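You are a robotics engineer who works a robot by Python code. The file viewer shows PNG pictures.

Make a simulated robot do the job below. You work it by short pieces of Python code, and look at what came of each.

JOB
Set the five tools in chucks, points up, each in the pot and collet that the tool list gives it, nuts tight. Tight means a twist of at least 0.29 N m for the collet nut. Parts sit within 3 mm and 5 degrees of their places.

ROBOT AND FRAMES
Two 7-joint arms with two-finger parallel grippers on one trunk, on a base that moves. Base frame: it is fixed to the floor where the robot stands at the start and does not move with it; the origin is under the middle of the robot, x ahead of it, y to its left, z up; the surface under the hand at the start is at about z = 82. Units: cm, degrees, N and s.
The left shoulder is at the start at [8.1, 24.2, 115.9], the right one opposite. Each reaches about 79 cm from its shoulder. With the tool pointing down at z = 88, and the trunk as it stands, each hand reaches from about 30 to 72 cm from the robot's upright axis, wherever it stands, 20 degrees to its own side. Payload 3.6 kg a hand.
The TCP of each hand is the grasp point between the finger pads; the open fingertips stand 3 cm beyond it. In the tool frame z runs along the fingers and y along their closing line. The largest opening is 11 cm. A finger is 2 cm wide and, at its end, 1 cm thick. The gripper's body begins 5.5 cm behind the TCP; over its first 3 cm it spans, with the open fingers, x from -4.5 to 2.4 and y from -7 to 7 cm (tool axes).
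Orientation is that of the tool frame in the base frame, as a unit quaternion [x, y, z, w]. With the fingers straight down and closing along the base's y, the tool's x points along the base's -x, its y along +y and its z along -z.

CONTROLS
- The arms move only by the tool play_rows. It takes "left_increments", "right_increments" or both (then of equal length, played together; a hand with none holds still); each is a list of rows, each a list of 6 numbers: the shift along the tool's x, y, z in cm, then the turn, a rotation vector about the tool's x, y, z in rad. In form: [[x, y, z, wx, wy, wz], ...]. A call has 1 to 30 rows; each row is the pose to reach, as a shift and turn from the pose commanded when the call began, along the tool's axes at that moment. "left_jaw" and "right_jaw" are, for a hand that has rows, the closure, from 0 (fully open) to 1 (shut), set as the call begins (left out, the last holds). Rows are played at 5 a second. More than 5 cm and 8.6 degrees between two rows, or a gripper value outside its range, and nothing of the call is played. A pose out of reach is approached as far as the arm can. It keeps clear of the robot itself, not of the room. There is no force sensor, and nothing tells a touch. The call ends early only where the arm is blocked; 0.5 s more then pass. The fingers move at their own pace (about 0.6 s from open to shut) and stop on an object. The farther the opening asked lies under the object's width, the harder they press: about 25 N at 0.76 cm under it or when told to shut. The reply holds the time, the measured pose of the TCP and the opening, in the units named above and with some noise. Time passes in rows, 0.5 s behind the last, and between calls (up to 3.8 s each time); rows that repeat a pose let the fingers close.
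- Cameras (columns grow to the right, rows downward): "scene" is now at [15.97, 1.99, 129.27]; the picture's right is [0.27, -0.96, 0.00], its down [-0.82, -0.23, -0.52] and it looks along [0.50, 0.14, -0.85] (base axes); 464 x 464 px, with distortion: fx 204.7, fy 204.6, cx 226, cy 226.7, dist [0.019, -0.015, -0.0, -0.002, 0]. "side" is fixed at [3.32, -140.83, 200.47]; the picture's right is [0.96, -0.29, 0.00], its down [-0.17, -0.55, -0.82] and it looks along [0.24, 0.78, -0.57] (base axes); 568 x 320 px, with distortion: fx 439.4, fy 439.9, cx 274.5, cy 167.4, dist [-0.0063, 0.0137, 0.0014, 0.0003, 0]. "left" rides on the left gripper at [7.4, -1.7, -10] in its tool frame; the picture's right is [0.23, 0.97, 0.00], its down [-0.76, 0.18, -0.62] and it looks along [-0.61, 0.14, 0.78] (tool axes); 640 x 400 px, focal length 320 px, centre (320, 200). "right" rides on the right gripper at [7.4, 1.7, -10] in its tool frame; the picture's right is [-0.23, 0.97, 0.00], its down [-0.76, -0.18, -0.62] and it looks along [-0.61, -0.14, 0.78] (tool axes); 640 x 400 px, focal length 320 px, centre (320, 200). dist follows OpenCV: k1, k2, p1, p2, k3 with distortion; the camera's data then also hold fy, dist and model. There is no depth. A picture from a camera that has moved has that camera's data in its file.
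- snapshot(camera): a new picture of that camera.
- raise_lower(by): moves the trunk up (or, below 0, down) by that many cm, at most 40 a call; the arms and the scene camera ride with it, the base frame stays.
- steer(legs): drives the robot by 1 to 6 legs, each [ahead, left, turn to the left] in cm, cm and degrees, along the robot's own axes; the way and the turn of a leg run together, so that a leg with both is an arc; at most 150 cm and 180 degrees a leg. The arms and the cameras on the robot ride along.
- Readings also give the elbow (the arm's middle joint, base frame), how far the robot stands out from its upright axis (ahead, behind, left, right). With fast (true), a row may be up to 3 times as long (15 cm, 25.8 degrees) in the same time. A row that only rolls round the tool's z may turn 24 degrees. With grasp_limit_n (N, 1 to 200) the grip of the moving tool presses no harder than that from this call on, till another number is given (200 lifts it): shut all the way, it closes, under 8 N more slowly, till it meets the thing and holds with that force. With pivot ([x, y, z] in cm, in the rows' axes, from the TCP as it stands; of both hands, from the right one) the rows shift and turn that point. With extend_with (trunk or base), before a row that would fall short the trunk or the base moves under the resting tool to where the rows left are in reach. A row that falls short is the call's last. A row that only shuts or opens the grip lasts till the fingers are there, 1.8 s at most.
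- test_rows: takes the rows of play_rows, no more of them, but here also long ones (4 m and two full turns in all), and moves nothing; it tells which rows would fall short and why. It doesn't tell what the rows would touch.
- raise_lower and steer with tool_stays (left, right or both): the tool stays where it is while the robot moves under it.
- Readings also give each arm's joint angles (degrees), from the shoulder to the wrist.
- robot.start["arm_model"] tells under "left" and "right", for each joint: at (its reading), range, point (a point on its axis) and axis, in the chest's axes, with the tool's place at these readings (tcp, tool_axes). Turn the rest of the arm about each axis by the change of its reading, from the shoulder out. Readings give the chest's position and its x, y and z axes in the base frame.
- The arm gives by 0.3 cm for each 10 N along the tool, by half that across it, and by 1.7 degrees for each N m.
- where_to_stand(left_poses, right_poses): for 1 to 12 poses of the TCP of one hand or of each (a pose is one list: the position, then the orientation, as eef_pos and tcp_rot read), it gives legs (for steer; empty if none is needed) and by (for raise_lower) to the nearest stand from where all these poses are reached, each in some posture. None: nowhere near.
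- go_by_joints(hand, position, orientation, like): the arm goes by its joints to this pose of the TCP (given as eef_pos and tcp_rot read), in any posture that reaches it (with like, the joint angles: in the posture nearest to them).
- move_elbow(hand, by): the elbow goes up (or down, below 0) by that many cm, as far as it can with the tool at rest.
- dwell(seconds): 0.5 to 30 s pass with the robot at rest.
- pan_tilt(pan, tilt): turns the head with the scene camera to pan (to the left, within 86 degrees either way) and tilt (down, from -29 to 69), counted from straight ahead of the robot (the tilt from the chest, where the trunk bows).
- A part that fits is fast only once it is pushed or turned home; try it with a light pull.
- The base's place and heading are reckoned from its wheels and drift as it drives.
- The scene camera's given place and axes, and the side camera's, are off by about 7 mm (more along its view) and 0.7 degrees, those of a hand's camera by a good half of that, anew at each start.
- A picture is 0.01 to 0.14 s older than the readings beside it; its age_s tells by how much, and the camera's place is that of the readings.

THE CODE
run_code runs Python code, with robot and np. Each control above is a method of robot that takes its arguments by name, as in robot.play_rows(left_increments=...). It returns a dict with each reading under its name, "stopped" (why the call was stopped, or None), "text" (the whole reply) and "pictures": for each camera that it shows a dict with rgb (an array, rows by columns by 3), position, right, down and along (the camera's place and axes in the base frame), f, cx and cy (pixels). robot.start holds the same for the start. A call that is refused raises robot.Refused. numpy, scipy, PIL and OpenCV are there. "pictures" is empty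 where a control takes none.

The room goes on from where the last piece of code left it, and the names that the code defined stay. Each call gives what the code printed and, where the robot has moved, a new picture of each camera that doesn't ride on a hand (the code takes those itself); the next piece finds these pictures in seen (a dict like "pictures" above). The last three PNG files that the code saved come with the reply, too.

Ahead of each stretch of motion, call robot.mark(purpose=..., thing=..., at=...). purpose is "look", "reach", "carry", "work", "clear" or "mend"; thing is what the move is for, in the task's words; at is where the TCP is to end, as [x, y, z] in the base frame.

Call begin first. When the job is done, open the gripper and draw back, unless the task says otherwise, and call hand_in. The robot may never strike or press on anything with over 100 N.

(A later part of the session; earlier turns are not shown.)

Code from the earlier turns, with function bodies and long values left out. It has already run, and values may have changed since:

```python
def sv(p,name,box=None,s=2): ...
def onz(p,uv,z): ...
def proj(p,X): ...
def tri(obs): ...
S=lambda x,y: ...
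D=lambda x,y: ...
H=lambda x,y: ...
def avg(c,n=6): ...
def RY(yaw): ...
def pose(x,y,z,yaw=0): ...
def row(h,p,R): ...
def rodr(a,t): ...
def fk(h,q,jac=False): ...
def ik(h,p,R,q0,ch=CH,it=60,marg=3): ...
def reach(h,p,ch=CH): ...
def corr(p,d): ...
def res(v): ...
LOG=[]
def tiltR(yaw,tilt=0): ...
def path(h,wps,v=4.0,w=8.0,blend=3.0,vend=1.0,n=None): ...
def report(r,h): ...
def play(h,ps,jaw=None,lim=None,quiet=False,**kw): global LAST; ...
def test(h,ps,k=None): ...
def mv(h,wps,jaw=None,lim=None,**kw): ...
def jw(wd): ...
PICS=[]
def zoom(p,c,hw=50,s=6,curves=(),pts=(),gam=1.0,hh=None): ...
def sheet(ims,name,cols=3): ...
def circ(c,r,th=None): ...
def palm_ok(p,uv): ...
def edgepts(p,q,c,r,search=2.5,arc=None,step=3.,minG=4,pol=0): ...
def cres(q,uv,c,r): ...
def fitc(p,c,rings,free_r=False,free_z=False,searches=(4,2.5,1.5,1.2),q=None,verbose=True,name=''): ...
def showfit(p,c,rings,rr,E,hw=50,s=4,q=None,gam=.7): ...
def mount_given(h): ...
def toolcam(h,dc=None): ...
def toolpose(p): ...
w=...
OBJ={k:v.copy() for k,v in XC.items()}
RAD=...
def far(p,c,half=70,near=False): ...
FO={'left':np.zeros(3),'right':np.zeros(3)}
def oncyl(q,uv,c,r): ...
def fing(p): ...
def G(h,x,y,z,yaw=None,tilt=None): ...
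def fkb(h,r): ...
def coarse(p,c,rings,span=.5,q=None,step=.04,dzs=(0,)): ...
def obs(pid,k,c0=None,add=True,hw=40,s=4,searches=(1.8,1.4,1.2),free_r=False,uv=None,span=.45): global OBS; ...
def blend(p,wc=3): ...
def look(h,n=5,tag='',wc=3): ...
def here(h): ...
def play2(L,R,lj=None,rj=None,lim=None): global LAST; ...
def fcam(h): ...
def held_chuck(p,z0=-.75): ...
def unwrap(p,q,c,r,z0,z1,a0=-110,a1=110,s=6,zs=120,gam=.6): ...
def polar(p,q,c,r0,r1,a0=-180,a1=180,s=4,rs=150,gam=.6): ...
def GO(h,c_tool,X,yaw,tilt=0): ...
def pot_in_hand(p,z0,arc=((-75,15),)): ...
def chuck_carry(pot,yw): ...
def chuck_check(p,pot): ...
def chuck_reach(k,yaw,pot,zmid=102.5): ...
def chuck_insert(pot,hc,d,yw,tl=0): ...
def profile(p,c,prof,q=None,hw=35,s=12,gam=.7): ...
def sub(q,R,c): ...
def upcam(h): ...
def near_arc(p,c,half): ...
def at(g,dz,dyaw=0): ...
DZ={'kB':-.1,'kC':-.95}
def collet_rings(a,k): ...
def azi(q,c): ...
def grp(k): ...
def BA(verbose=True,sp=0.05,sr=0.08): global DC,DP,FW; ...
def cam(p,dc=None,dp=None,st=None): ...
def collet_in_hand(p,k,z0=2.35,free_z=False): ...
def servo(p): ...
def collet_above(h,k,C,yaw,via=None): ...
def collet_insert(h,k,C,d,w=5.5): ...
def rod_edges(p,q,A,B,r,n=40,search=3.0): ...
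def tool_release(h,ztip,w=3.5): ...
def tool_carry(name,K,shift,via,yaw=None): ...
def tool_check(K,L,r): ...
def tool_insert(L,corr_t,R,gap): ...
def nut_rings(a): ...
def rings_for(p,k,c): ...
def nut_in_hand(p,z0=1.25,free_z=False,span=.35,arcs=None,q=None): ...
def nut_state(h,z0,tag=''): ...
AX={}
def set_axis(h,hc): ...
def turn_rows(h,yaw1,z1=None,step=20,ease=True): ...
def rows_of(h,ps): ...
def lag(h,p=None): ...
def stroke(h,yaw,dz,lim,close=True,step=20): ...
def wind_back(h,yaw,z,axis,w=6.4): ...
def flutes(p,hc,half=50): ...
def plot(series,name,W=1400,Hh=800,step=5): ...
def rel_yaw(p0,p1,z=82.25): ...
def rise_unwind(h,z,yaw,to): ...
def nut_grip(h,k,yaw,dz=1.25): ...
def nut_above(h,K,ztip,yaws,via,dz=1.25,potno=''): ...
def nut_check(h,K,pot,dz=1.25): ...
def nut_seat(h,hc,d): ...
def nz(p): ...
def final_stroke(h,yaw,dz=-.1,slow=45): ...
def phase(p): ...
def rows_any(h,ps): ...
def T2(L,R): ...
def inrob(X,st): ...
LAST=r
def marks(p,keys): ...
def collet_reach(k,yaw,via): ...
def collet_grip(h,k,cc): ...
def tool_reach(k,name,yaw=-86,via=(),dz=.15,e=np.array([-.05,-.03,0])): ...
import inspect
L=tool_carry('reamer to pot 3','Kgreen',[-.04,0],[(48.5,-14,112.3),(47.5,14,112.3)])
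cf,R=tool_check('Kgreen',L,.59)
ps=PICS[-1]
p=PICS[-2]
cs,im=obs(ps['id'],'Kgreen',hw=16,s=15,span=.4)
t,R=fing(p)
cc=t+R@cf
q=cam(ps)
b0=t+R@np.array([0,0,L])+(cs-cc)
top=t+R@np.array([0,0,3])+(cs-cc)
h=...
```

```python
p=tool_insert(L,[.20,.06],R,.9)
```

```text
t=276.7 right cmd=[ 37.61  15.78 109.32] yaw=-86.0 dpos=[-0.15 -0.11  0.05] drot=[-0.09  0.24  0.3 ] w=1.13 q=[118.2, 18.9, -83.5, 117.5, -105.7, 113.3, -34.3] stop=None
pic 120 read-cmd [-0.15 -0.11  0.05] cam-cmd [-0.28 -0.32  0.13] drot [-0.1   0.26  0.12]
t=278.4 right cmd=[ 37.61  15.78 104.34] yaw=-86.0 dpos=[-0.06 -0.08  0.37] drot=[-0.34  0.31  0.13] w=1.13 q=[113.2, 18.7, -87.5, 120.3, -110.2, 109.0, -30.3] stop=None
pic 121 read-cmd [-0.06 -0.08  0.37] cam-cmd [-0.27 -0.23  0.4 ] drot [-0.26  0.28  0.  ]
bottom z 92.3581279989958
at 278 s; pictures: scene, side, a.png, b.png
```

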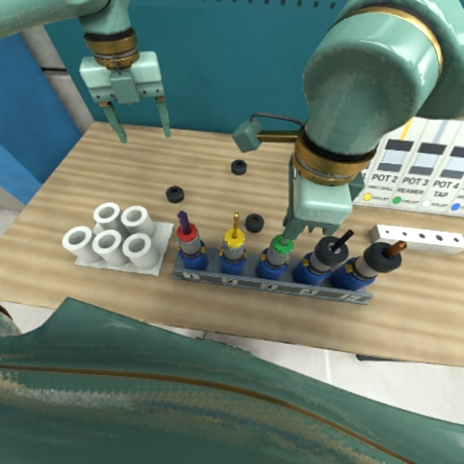

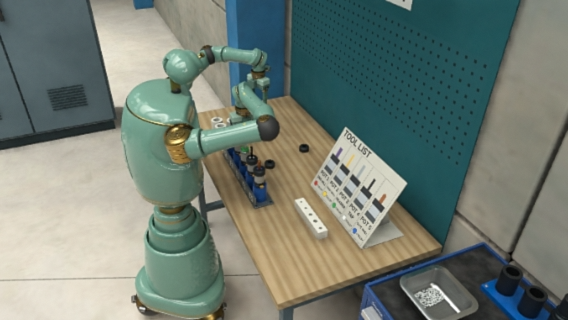

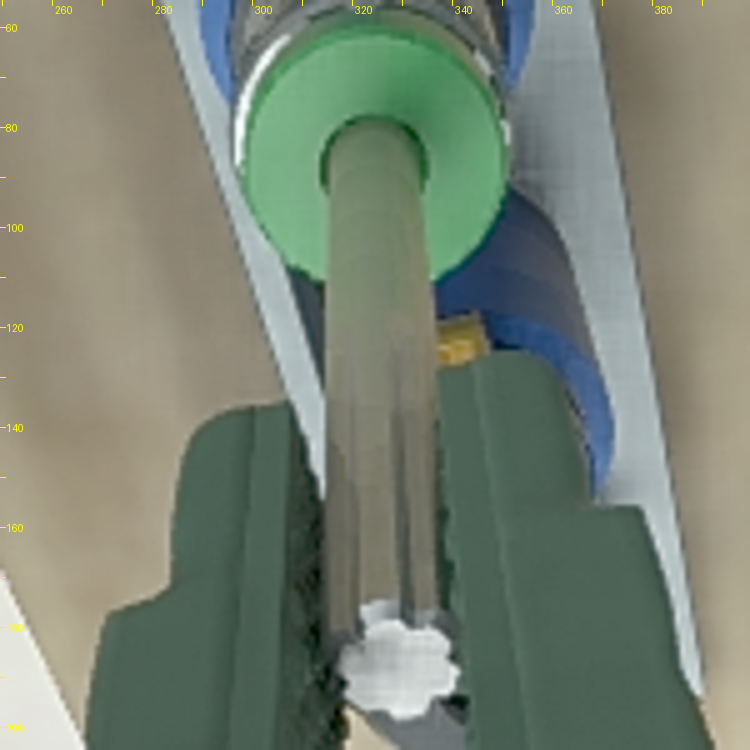

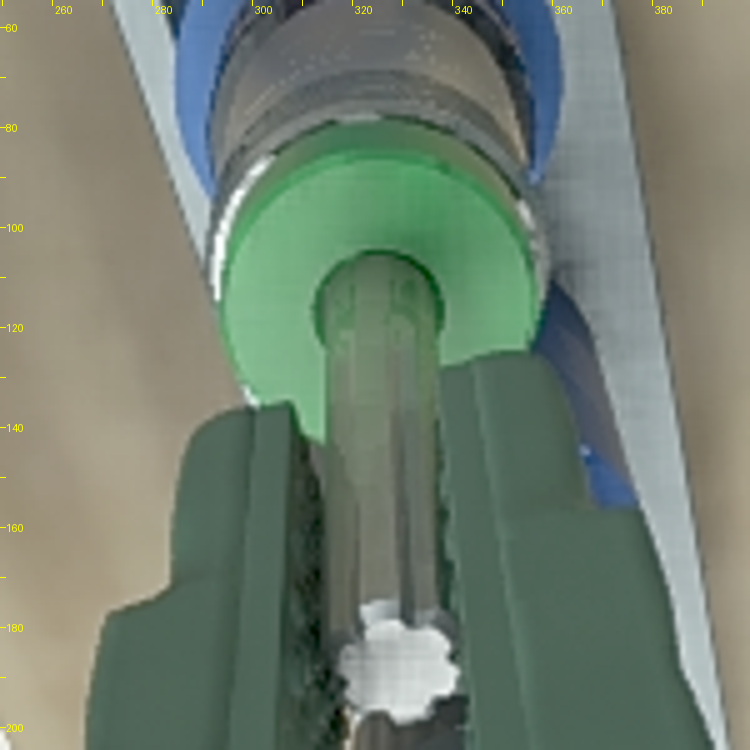

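```python
p=tool_release('right',104.55)
zoom(p,(325,130),110,4,gam=.6).save('a.png')
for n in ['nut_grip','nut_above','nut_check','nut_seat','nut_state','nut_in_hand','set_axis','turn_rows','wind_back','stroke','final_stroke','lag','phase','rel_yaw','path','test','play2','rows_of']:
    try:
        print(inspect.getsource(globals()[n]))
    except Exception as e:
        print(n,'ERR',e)
print(FO)
```

```text
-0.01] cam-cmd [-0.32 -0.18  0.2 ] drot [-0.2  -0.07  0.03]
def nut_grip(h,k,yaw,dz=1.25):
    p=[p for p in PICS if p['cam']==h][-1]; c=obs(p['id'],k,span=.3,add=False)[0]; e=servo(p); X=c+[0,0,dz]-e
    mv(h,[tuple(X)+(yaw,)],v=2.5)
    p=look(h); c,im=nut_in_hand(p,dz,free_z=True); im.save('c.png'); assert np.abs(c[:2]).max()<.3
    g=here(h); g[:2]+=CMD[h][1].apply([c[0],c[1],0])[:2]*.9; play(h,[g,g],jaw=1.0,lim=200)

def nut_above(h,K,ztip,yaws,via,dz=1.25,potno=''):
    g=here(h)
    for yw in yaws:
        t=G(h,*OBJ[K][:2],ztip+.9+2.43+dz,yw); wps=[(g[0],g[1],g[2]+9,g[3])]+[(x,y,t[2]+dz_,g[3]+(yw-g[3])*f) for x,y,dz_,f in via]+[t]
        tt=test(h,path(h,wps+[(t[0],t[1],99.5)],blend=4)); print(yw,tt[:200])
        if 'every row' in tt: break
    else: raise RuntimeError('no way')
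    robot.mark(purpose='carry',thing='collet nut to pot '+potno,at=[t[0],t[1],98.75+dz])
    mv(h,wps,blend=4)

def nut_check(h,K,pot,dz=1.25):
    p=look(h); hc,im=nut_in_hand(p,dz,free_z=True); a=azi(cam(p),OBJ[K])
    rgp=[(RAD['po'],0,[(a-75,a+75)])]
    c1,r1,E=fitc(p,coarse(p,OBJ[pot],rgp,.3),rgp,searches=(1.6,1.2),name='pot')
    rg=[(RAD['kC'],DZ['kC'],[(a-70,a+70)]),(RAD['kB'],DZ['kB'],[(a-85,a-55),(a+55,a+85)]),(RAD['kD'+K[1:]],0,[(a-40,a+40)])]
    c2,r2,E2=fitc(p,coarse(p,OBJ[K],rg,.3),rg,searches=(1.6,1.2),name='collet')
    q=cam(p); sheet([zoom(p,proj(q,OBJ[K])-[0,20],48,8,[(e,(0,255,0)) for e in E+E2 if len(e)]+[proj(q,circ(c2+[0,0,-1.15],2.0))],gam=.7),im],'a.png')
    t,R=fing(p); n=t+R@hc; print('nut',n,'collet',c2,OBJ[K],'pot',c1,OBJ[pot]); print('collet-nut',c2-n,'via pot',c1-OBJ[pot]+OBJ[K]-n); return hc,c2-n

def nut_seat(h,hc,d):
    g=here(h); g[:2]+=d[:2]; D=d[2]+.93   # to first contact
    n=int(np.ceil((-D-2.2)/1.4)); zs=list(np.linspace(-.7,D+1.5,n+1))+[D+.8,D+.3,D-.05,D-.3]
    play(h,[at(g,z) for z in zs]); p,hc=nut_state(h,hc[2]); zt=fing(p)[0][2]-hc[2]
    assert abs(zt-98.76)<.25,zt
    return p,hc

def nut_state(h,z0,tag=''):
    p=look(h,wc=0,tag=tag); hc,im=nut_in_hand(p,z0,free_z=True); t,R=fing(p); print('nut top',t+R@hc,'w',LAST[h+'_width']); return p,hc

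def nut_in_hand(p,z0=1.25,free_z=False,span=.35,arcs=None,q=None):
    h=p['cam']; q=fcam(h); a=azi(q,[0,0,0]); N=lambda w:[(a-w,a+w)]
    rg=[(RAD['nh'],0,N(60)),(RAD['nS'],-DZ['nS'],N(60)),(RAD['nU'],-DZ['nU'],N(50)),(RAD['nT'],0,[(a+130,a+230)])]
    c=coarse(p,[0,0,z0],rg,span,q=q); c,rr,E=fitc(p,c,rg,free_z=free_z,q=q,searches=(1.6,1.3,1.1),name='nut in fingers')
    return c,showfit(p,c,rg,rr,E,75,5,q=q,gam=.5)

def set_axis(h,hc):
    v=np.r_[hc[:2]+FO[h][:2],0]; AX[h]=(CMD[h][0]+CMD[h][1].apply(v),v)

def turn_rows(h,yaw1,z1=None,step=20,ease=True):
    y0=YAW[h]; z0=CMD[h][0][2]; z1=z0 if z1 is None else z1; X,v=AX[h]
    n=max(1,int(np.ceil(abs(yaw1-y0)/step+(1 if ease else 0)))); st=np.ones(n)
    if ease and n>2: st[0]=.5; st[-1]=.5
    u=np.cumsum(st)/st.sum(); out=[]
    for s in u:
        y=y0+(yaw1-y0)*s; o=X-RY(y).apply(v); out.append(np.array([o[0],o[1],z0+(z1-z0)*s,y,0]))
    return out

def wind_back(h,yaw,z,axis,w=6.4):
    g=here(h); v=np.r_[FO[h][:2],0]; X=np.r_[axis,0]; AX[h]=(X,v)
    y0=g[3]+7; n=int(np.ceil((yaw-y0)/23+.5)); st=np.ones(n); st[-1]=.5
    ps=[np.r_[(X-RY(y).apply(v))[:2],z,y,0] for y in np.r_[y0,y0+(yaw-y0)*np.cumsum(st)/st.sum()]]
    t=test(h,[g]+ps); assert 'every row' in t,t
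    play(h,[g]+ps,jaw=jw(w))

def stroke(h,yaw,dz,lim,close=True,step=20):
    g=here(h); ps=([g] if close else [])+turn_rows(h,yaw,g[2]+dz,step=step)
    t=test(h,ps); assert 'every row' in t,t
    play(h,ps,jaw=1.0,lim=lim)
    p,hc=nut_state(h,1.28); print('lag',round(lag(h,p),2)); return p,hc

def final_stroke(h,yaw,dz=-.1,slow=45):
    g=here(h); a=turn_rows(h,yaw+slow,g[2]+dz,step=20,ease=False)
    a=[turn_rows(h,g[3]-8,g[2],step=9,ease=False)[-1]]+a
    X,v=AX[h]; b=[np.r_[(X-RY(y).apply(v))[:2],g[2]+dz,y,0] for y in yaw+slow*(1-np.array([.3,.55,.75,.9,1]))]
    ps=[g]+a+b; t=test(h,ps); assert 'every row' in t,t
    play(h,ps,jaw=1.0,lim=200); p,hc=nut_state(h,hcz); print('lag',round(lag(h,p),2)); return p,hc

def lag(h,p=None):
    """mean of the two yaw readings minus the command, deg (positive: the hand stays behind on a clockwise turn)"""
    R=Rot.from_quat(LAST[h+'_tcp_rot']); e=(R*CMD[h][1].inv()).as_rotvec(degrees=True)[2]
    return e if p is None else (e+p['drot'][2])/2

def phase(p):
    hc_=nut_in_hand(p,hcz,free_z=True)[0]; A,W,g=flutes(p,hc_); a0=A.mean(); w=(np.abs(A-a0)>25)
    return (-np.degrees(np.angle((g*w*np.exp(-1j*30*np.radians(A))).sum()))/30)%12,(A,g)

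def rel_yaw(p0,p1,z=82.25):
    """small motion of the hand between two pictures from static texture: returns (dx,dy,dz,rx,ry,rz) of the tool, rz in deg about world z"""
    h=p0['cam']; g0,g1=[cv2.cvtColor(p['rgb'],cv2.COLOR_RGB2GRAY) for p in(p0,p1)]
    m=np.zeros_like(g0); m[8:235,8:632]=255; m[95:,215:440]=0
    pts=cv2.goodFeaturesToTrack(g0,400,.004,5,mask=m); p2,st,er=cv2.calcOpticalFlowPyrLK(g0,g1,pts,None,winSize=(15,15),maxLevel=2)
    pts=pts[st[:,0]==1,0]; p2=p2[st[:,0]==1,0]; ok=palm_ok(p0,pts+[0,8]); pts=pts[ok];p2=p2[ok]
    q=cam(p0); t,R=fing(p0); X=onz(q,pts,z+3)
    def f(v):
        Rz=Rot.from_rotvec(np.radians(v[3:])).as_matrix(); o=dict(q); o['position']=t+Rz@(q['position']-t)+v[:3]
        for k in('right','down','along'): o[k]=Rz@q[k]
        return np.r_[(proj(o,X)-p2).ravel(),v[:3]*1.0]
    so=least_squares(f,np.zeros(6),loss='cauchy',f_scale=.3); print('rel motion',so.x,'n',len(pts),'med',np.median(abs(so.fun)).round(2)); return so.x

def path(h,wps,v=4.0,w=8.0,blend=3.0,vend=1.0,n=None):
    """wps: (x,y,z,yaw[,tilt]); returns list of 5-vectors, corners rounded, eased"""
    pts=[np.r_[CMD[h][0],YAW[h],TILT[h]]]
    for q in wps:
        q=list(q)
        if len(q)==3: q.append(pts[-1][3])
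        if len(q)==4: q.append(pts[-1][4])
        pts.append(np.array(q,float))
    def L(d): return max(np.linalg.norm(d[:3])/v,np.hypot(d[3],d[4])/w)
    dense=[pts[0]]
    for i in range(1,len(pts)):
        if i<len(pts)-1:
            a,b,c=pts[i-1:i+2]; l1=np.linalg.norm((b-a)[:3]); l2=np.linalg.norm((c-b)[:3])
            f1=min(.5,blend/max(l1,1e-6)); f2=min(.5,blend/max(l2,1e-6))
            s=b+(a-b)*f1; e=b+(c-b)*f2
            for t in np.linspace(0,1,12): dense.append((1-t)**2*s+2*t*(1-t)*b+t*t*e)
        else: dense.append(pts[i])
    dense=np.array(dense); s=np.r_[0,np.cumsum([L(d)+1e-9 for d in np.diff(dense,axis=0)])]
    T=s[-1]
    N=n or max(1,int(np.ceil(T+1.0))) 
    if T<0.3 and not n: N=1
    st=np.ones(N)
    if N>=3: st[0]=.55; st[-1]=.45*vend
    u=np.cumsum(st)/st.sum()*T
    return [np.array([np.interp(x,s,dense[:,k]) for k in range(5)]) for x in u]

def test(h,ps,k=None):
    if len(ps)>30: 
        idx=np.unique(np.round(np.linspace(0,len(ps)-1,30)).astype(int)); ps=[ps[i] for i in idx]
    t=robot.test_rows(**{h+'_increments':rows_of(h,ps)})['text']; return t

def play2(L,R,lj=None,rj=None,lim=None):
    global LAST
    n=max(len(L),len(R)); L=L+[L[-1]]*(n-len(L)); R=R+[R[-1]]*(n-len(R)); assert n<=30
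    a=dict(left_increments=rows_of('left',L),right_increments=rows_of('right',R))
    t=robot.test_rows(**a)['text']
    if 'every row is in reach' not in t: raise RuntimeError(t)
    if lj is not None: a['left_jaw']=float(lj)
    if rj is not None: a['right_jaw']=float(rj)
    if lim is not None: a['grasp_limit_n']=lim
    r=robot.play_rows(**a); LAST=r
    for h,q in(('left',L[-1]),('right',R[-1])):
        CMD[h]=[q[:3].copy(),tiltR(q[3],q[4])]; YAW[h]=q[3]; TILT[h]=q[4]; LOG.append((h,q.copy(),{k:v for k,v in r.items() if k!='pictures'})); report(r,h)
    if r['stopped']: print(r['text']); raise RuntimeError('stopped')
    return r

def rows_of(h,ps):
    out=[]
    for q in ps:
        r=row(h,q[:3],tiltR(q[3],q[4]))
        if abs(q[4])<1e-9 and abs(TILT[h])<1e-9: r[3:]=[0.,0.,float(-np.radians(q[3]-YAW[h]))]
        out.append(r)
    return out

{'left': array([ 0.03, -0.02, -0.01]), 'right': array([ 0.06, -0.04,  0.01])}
at 280 s; pictures: scene, side, a.png
```

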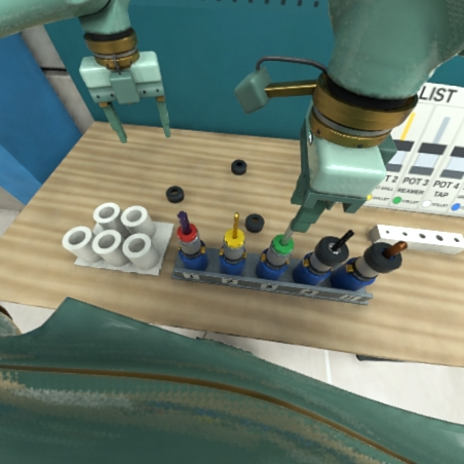

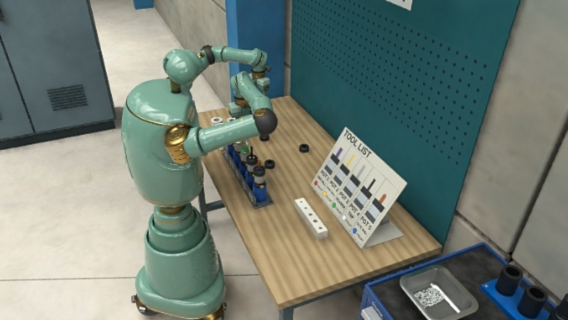

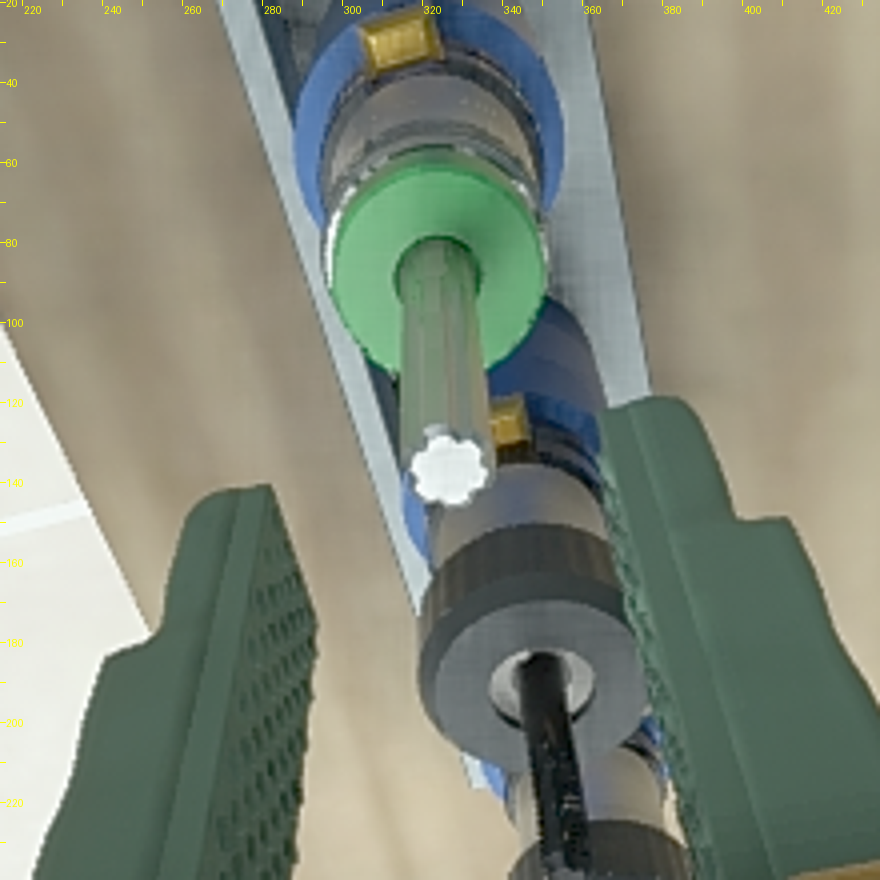

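```python
print(RAD,DZ)
for h in('left','right'):
    am=robot.start['arm_model'][h]
    print(h,[j['range'] for j in (am['joints'] if 'joints' in am else am)] if True else '')
h='right'
K=OBJ['Kgreen']
w=[(44,18,109,-70),G(h,*OBJ['nC'][:2],91,-45),G(h,*OBJ['nC'][:2],85.9,-45),(50,20.8,96,-45),(46,18,110.5,30),G(h,K[0],K[1],109.4,89),G(h,K[0],K[1],99.7,89)]
ps=path(h,w); print(len(ps)); print(test(h,ps))
ps2=ps[::3]+[ps[-1]]+[np.r_[ps[-1][:3],y,0] for y in np.linspace(89,-205,11)[1:]]
print(len(ps2),test(h,ps2))
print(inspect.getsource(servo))
```

```text
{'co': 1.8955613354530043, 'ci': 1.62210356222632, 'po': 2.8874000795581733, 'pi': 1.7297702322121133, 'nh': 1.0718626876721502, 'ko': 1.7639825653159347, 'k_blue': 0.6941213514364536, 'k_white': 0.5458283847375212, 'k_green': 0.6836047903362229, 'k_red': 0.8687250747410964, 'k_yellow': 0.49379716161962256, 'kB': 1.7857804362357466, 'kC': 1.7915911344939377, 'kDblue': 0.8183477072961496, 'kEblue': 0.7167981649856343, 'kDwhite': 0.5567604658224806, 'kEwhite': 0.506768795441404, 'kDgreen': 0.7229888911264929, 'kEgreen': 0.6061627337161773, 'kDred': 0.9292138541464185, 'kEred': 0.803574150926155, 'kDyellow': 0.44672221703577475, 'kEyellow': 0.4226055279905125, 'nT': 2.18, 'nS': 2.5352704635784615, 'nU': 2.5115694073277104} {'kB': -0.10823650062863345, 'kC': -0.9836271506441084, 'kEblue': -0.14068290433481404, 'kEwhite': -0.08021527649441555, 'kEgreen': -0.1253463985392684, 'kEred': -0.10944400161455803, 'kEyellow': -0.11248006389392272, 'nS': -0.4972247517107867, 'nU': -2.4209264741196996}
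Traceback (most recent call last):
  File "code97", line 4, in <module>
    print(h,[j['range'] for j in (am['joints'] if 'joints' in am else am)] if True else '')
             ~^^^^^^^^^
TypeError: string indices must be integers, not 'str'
at 280 s; pictures: none, as the robot has not moved
```

```python
print(str(robot.start['arm_model']['right'])[:1500])
h='right'
K=OBJ['Kgreen']
w=[(44,18,109,-70),G(h,*OBJ['nC'][:2],91,-45),G(h,*OBJ['nC'][:2],85.9,-45),(50,20.8,96,-45),(46,18,110.5,30),G(h,K[0],K[1],109.4,89),G(h,K[0],K[1],99.7,89)]
ps=path(h,w); print(len(ps)); print(test(h,ps))
ps2=ps[::3]+[ps[-1]]+[np.r_[ps[-1][:3],y,0] for y in np.linspace(89,-205,11)[1:]]
print(len(ps2),test(h,ps2))
```

```text
{'at': [131.89, 15.18, -96.12, 99.1, -93.02, 106.78, -132.29], 'range': [[-66.0, 170.0], [-23.0, 147.0], [-147.0, 147.0], [2.0, 144.0], [-164.0, 164.0], [-164.0, 164.0], [-172.0, 172.0]], 'point': [[1.93, -17.39, 0.02], [1.93, -24.19, 0.01], [8.65, -26.64, 6.05], [25.11, -29.57, 20.41], [28.67, -20.76, 22.23], [31.57, -1.4, 22.07], [32.51, -1.4, 16.65]], 'axis': [[0.0, -1.0, -0.0002], [0.6681, 0.0001, -0.7441], [0.7181, -0.262, 0.6447], [-0.6435, 0.1028, 0.7585], [0.1481, 0.9889, -0.0083], [-0.546, 0.5825, -0.6022], [0.1708, 0.0001, -0.9853]], 'slides': [False, False, False, False, False, False, False], 'tcp': [34.81, -1.39, 3.35], 'tool_axes': [[-0.9853, -0.0004, -0.1708], [-0.0004, 1.0, 0.0001], [0.1708, 0.0001, -0.9853]]}
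29
right hand would fall short: row 21, 22, 23, 24, 25, 26, 27, 28, 29 (row 21: joint 7 at its end (1 is at the shoulder); short by 0.3 cm and 3.0 degrees; another posture of the arm reaches the last pose; with extend_with the robot looks for a place from which the rows are in reach)
21 right hand would fall short: row 8, 9, 10, 11, 12 (row 8: joint 7 at its end (1 is at the shoulder); short by 1.3 cm and 10.0 degrees; another posture of the arm reaches the last pose; with extend_with the robot looks for a place from which the rows are in reach)
at 280 s; pictures: scene, side
```

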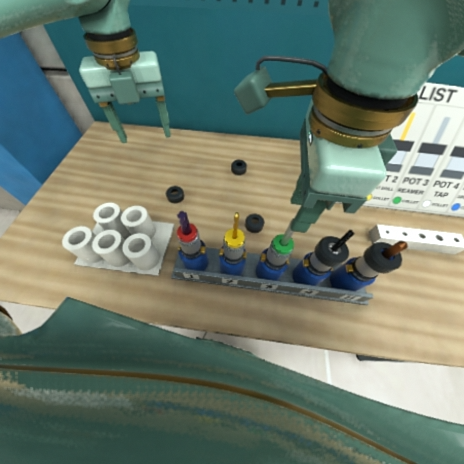

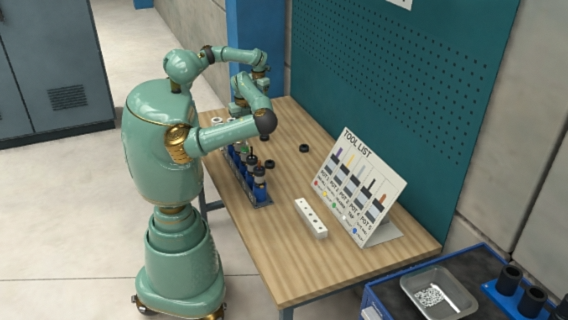

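```python
w=[(44,18,109,-70),G(h,*OBJ['nC'][:2],91,-45),G(h,*OBJ['nC'][:2],85.9,-45),(50,20.8,96,-45),(46,18,110.5,0),G(h,K[0],K[1],109.4,25),G(h,K[0],K[1],99.7,25)]
ps=path(h,w); print(len(ps)); print(test(h,ps))
ps2=ps[::3]+[ps[-1]]+[np.r_[ps[-1][:3],y,0] for y in np.linspace(25,-270,11)[1:]]
print(len(ps2),test(h,ps2))
# history of the earlier nut strokes
for hh,c,r in LOG:
    if 99<c[2]<100.4 and abs(c[3])>0 and r.get(hh+'_width',0)>4.5: print(hh,np.round(c,2),round(r[hh+'_width'],2),np.round(r[hh+'_joints'],0) if hh+'_joints' in r else '')
print(list(LAST.keys()))
```

```text
22
every row is in reach
19 every row is in reach
right [ 39.3   -1.28 100.12  45.     0.  ] 5.03 
right [39.3  -1.28 99.62 45.    0.  ] 5.03 
right [  39.15   -1.5    99.57 -115.      0.  ] 5.03 
right [  39.21   -1.14   99.52 -280.      0.  ] 5.03 
right [39.22 -1.22 99.85 45.    0.  ] 6.4 
right [  39.17   -1.31   99.73 -115.      0.  ] 5.07 
right [  39.19   -1.21   99.66 -280.      0.  ] 5.07 
right [39.22 -1.22 99.66 45.    0.  ] 6.38 
right [  39.17   -1.31   99.56 -115.      0.  ] 5.07 
right [  39.19   -1.21   99.49 -280.      0.  ] 5.07 
right [39.22 -1.22 99.52 45.    0.  ] 6.44 
right [ 39.22  -1.3   99.47 -65.     0.  ] 5.06 
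right [  39.14   -1.27   99.42 -175.      0.  ] 5.02 
right [  39.19   -1.21   99.37 -280.      0.  ] 5.1 
right [  39.21   -1.21   99.37 -296.      0.  ] 5.07 
right [  39.21   -1.21   99.37 -296.      0.  ] 6.96 
left [38.27  7.49 99.61 30.    0.  ] 5.0 
left [  38.22    7.4    99.55 -260.      0.  ] 5.0 
left [38.21  7.42 99.82 30.    0.  ] 6.39 
left [  38.2     7.38   99.68 -260.      0.  ] 5.01 
left [38.21  7.42 99.7  30.    0.  ] 6.35 
left [  38.2     7.38   99.56 -260.      0.  ] 5.03 
left [  38.2     7.38   99.5  -255.      0.  ] 5.06 
left [  38.2     7.39   99.5  -273.      0.  ] 5.03 
left [  38.2     7.39   99.5  -273.      0.  ] 6.82 
left [  38.26    7.45   99.35 -276.5     0.  ] 5.06 
['stopped', 'text', 't', 'left_eef_pos', 'left_tcp_rot', 'left_width', 'left_joint angles', 'left_elbow', 'right_eef_pos', 'right_tcp_rot', 'right_width', 'right_joint angles', 'right_elbow', "right joints allow a turn about the tool's z of", 'trunk travel left (down, up)', 'robot x, y, heading', 'stands out', 'chest position', 'chest axes', 'head pan, tilt', 'pictures']
at 280 s; pictures: scene, side
```

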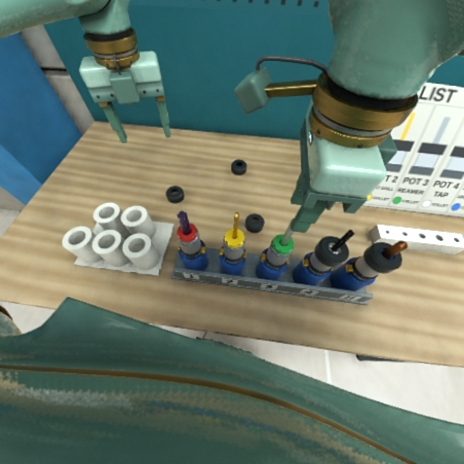

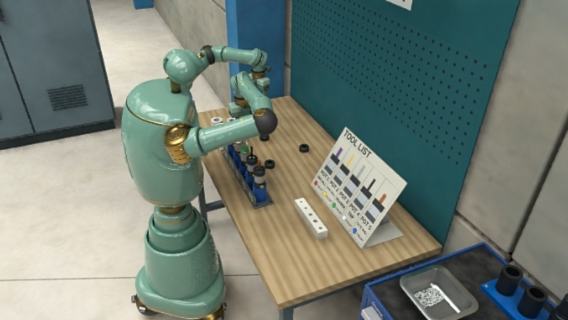

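```python
h='right'; DZN=1.45
g=G(h,*OBJ['nC'][:2],90.5,-45)
robot.mark(purpose='reach',thing='collet nut',at=[g[0],g[1],84.44+DZN])
mv(h,[(49,20.3,109.3,-60),g],jaw=jw(7.5),blend=4)
p=look(h); c,im=obs(p['id'],'nC',span=.4,add=False,hw=60,s=6); im.save('a.png'); print(c,servo(p))
```

```text
t=281.9 right cmd=[50.2  20.86 90.51] yaw=-45.0 dpos=[-0.21  0.12 -0.21] drot=[0.03 0.36 0.23] w=7.54 q=[101.6, 5.0, -104.4, 86.4, -113.7, 90.5, -84.3] stop=None
pic 123 read-cmd [-0.21  0.12 -0.21] cam-cmd [-0.19 -0.04 -0.05] drot [-0.05  0.25  0.19]
nC pic 123 c [50.077, 20.766, 84.44] r [1.072, 2.535, 2.512] n [40, 74, 37] med 0.16
[50.08 20.77 84.44] [-0.15  0.03 -0.06]
at 282 s; pictures: scene, side, a.png
```

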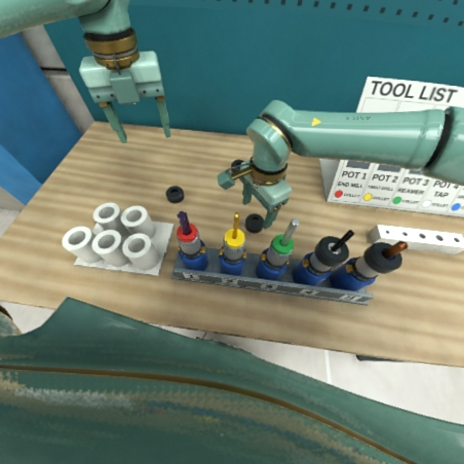

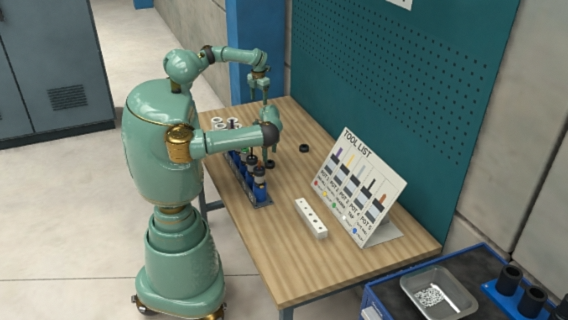

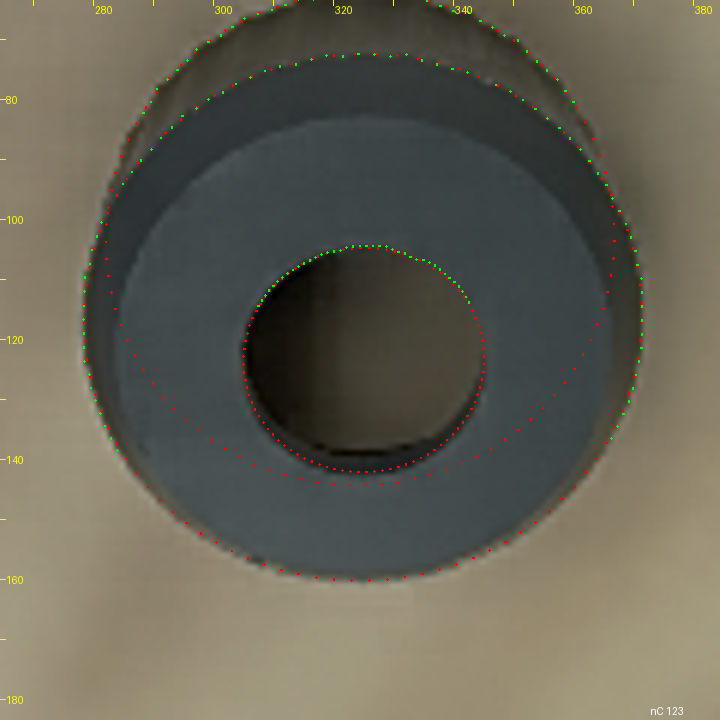

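```python
nut_grip(h,'nC',-45,DZN)
nut_above(h,'Kgreen',104.6,(25,),[(48.5,20,.8,.55)],DZN,'3')
hc,d=nut_check(h,'Kgreen','p3',DZN)
```

```text
nC pic 123 c [50.077, 20.766, 84.44] r [1.072, 2.535, 2.512] n [40, 74, 37] med 0.16
t=282.9 right cmd=[50.22 20.74 85.95] yaw=-45.0 dpos=[-0.07 -0.03 -0.05] drot=[0.03 0.36 0.23] w=7.54 q=[96.3, 4.5, -105.9, 84.0, -117.2, 87.4, -83.6] stop=None
pic 124 read-cmd [-0.07 -0.03 -0.05] cam-cmd [-0.31 -0.16  0.24] drot [0.1  0.19 0.1 ]
nut in fingers pic 124 c [0.114, 0.05, 1.488] r [1.072, 2.535, 2.512, 2.18] n [38, 39, 34, 34] med 0.18
t=284.0 right cmd=[50.18 20.84 85.95] yaw=-45.0 dpos=[-0.29 -0.04 -0.02] drot=[0.03 0.36 0.33] w=5.02 q=[96.2, 4.4, -106.0, 84.1, -117.2, 87.4, -83.4] stop=None
25 every row is in reach
t=286.9 right cmd=[ 37.56  15.69 109.39] yaw=25.0 dpos=[-0.08 -0.1  -0.01] drot=[ 0.16 -0.2   0.29] w=5.02 q=[125.6, 19.7, -90.8, 118.1, -97.2, 103.2, -143.3] stop=None
pic 125 read-cmd [-0.08 -0.1  -0.01] cam-cmd [-0.22 -0.21  0.01] drot [ 0.2  -0.23  0.2 ]
nut in fingers pic 125 c [0.075, 0.003, 1.43] r [1.072, 2.535, 2.512, 2.18] n [13, 39, 32, 33] med 0.2
pot pic 125 c [37.445, 15.617, 90.214] r [2.887] n [49] med 0.08
collet pic 125 c [37.453, 15.569, 97.797] r [1.792, 1.786, 0.723] n [22, 16, 27] med 0.21
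nut [ 37.4   15.55 107.95] collet [37.45 15.57 97.8 ] [37.4  15.59 97.8 ] pot [37.45 15.62 90.21] [37.36 15.59 90.21]
collet-nut [  0.05   0.02 -10.15] via pot [  0.09   0.07 -10.15]
at 287 s; pictures: scene, side, c.png, a.png
```

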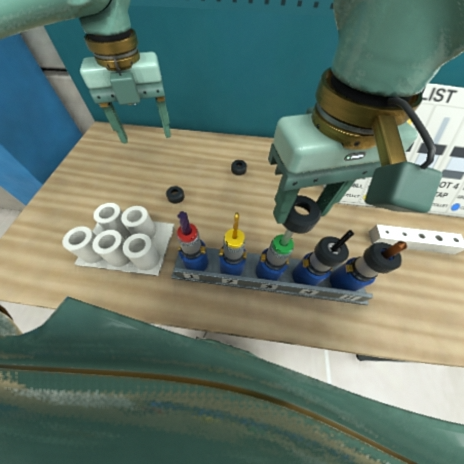

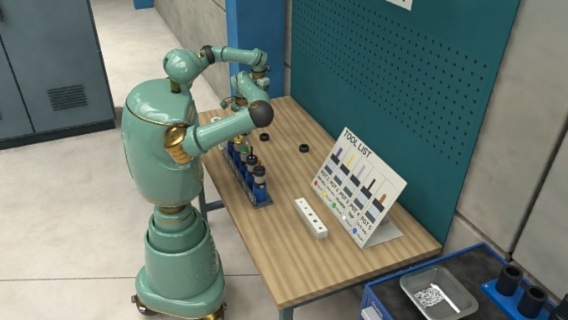

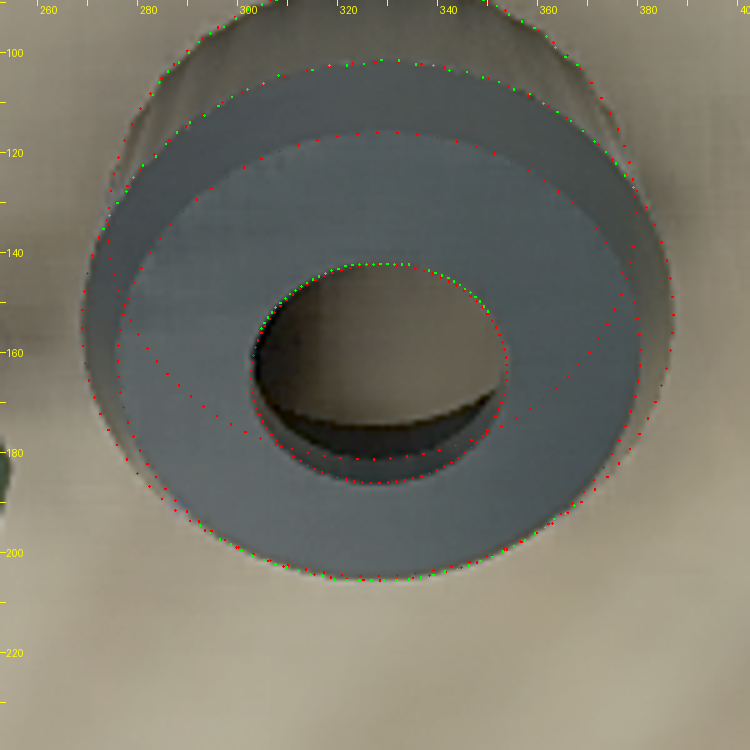

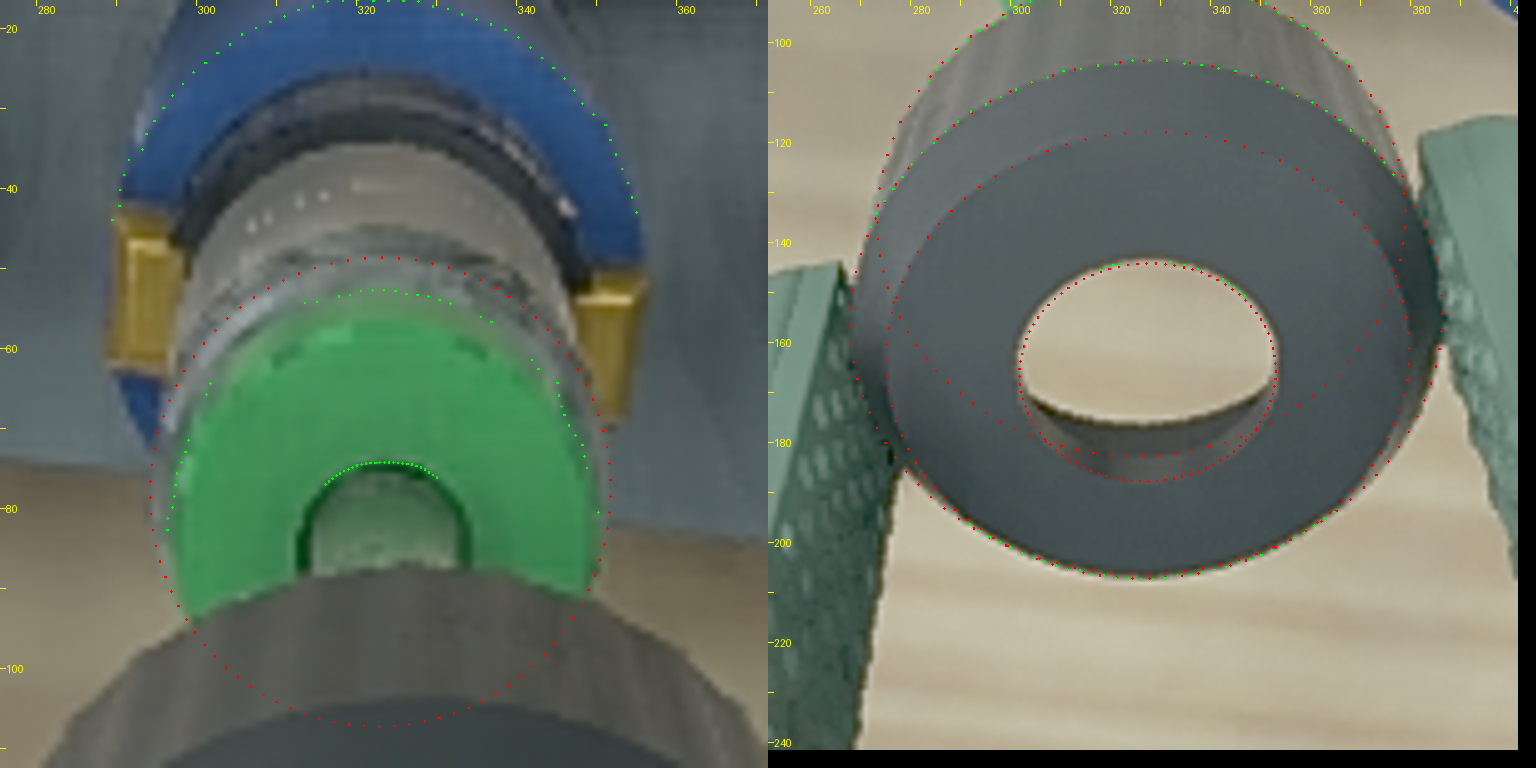

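```python
d[:2]=[.06,.04]
p,hc=nut_seat(h,hc,d)
zoom(p,(325,140),110,4,gam=.6).save('a.png'); print('lag',lag(h,p))
```

```text
t=289.3 right cmd=[37.62 15.73 99.87] yaw=25.0 dpos=[-0.21 -0.16  0.39] drot=[-0.09 -0.14  0.18] w=5.02 q=[116.0, 18.1, -98.9, 122.3, -107.0, 94.3, -134.6] stop=None
pic 126 read-cmd [-0.21 -0.16  0.39] cam-cmd [-0.27 -0.25  0.38] drot [-0.03 -0.16  0.05]
nut in fingers pic 126 c [0.07, 0.002, 1.457] r [1.072, 2.535, 2.512, 2.18] n [37, 36, 34, 23] med 0.19
nut top [37.28 15.44 98.79] w 5.02
lag 0.11647688915955158
at 289 s; pictures: scene, side, a.png
```

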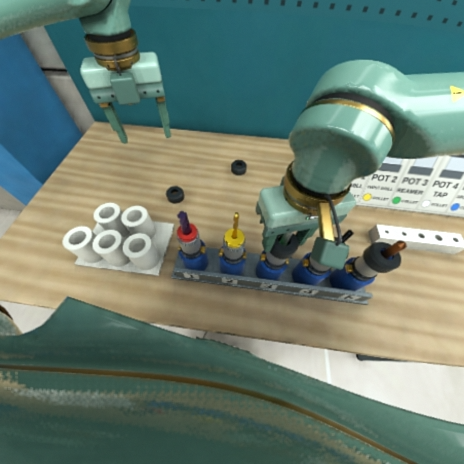

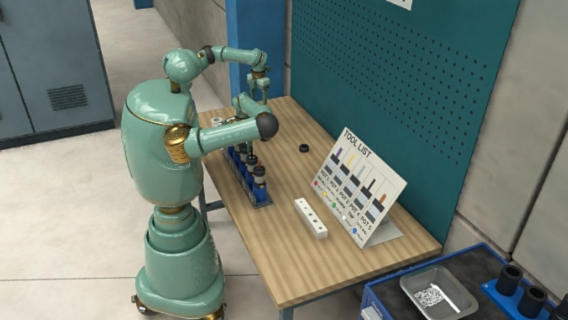

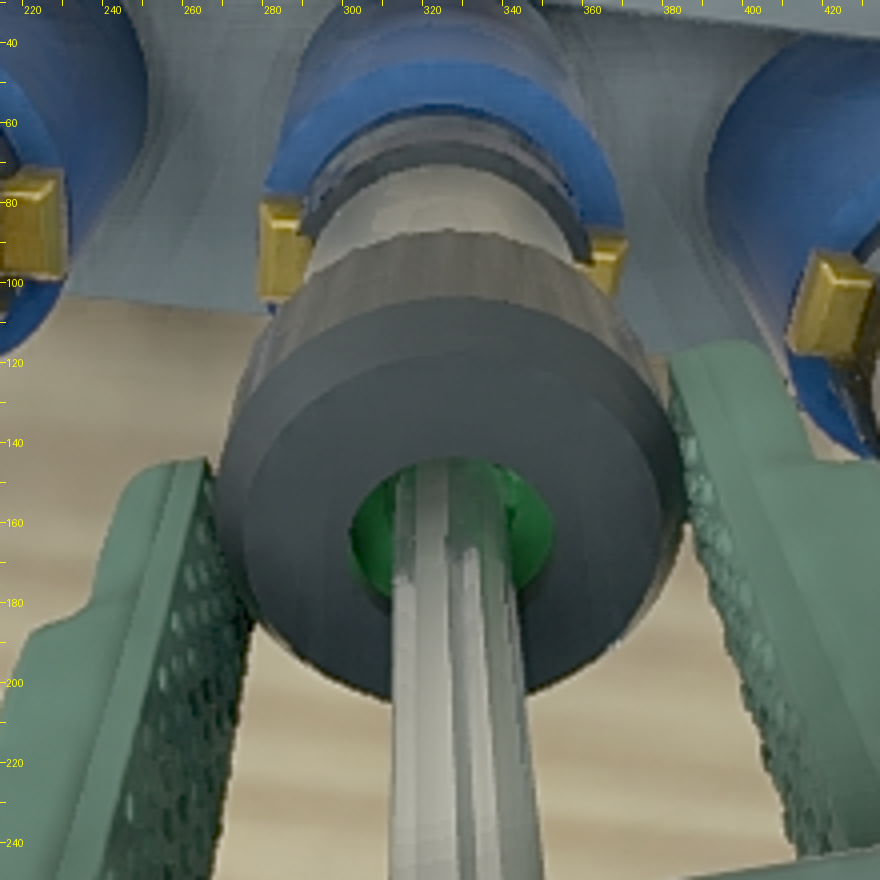

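```python
hcz=1.46
def stroke(h,yaw,dz,lim=200,close=True,step=20):
    g=here(h); ps=([g] if close else [])+turn_rows(h,yaw,g[2]+dz,step=step)
    t=test(h,ps); assert 'every row' in t,t
    play(h,ps,jaw=1.0,lim=lim)
    p,hc=nut_state(h,hcz); print('lag',round(lag(h,p),2)); return p,hc
set_axis(h,hc); print(AX[h])
robot.mark(purpose='work',thing='collet nut on pot 3: screw down',at=list(here(h)[:3]))
p,hc=stroke(h,-265,-.06,close=False)
zoom(p,(325,140),110,4,gam=.6).save('a.png')
```

```text
(array([37.52, 15.65, 99.87]), array([ 0.13, -0.03,  0.  ]))
t=293.0 right cmd=[37.47 15.77 99.81] yaw=-265.0 dpos=[-0.22 -0.27  0.28] drot=[-0.15 -0.17  0.35] w=5.02 q=[90.2, 16.4, -74.4, 122.7, -141.2, 134.5, 136.4] stop=None
pic 127 read-cmd [-0.22 -0.27  0.28] cam-cmd [-0.3  -0.1   0.32] drot [-0.09 -0.12  0.22]
nut in fingers pic 127 c [0.077, 0.004, 1.436] r [1.072, 2.535, 2.512, 2.18] n [34, 31, 31, 20] med 0.23
nut top [37.26 15.45 98.67] w 5.02
lag 0.28
at 293 s; pictures: scene, side, a.png
```

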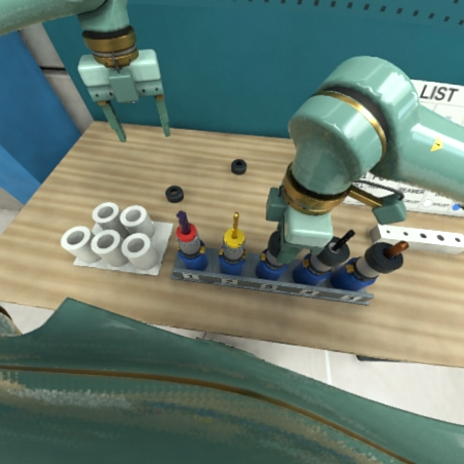

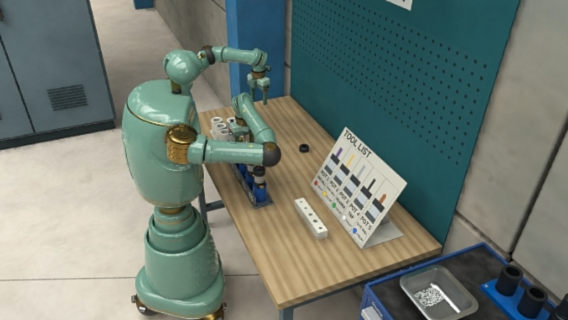

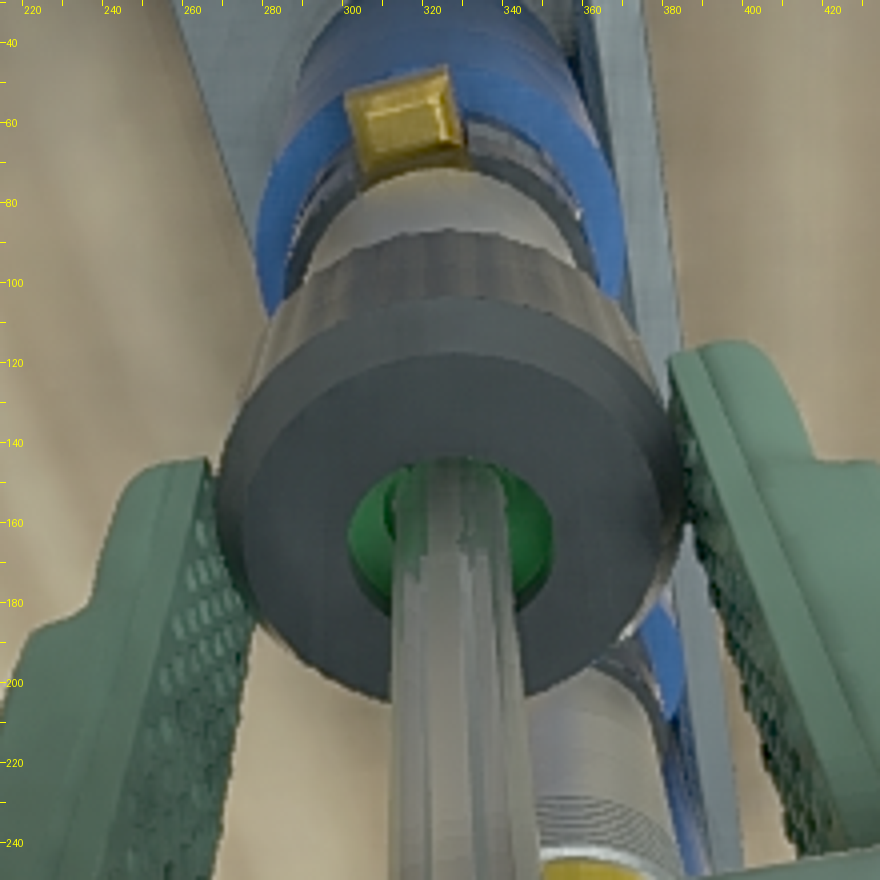

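```python
axis=np.array([37.52,15.65])
wind_back(h,25,100.02,axis); p,hc=stroke(h,-265,-.14); a=zoom(p,(325,140),110,3,gam=.6)
zt=fing(p)[0][2]-hc[2]; assert zt<98.64,zt
wind_back(h,25,99.90,axis); p,hc=stroke(h,-265,-.14); sheet([a,zoom(p,(325,140),110,3,gam=.6)],'a.png')
```

```text
t=296.9 right cmd=[ 37.56  15.71 100.02] yaw=25.0 dpos=[-0.14 -0.09  0.09] drot=[0.09 0.14 0.65] w=6.41 q=[119.7, 17.8, -101.4, 122.7, -103.1, 90.2, -133.9] stop=None
t=300.9 right cmd=[37.48 15.71 99.88] yaw=-265.0 dpos=[-0.16 -0.04  0.12] drot=[-0.09  0.24  0.11] w=5.09 q=[91.1, 17.0, -75.8, 122.6, -138.8, 131.6, 138.3] stop=None
pic 128 read-cmd [-0.16 -0.04  0.12] cam-cmd [-0.37 -0.1   0.22] drot [ 0.03  0.17 -0.03]
nut in fingers pic 128 c [0.057, 0.006, 1.45] r [1.072, 2.535, 2.512, 2.18] n [37, 30, 33, 20] med 0.2
nut top [37.25 15.52 98.59] w 5.09
lag 0.04
t=304.5 right cmd=[37.56 15.71 99.9 ] yaw=25.0 dpos=[-0.24 -0.02  0.06] drot=[0.09 0.14 0.29] w=6.47 q=[120.0, 17.6, -102.1, 122.8, -102.9, 89.4, -133.4] stop=None
t=308.5 right cmd=[37.48 15.71 99.76] yaw=-265.0 dpos=[-0.06 -0.17 -0.05] drot=[-0.16 -0.01 -0.06] w=5.05 q=[90.8, 16.9, -75.9, 122.6, -139.3, 131.9, 138.3] stop=None
pic 129 read-cmd [-0.06 -0.17 -0.05] cam-cmd [-0.27 -0.13  0.13] drot [-0.17  0.09 -0.11]
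nut in fingers pic 129 c [0.077, 0.011, 1.442] r [1.072, 2.535, 2.512, 2.18] n [15, 29, 31, 21] med 0.22
nut top [37.35 15.42 98.35] w 5.05
lag -0.08
at 309 s; pictures: scene, side, a.png
```

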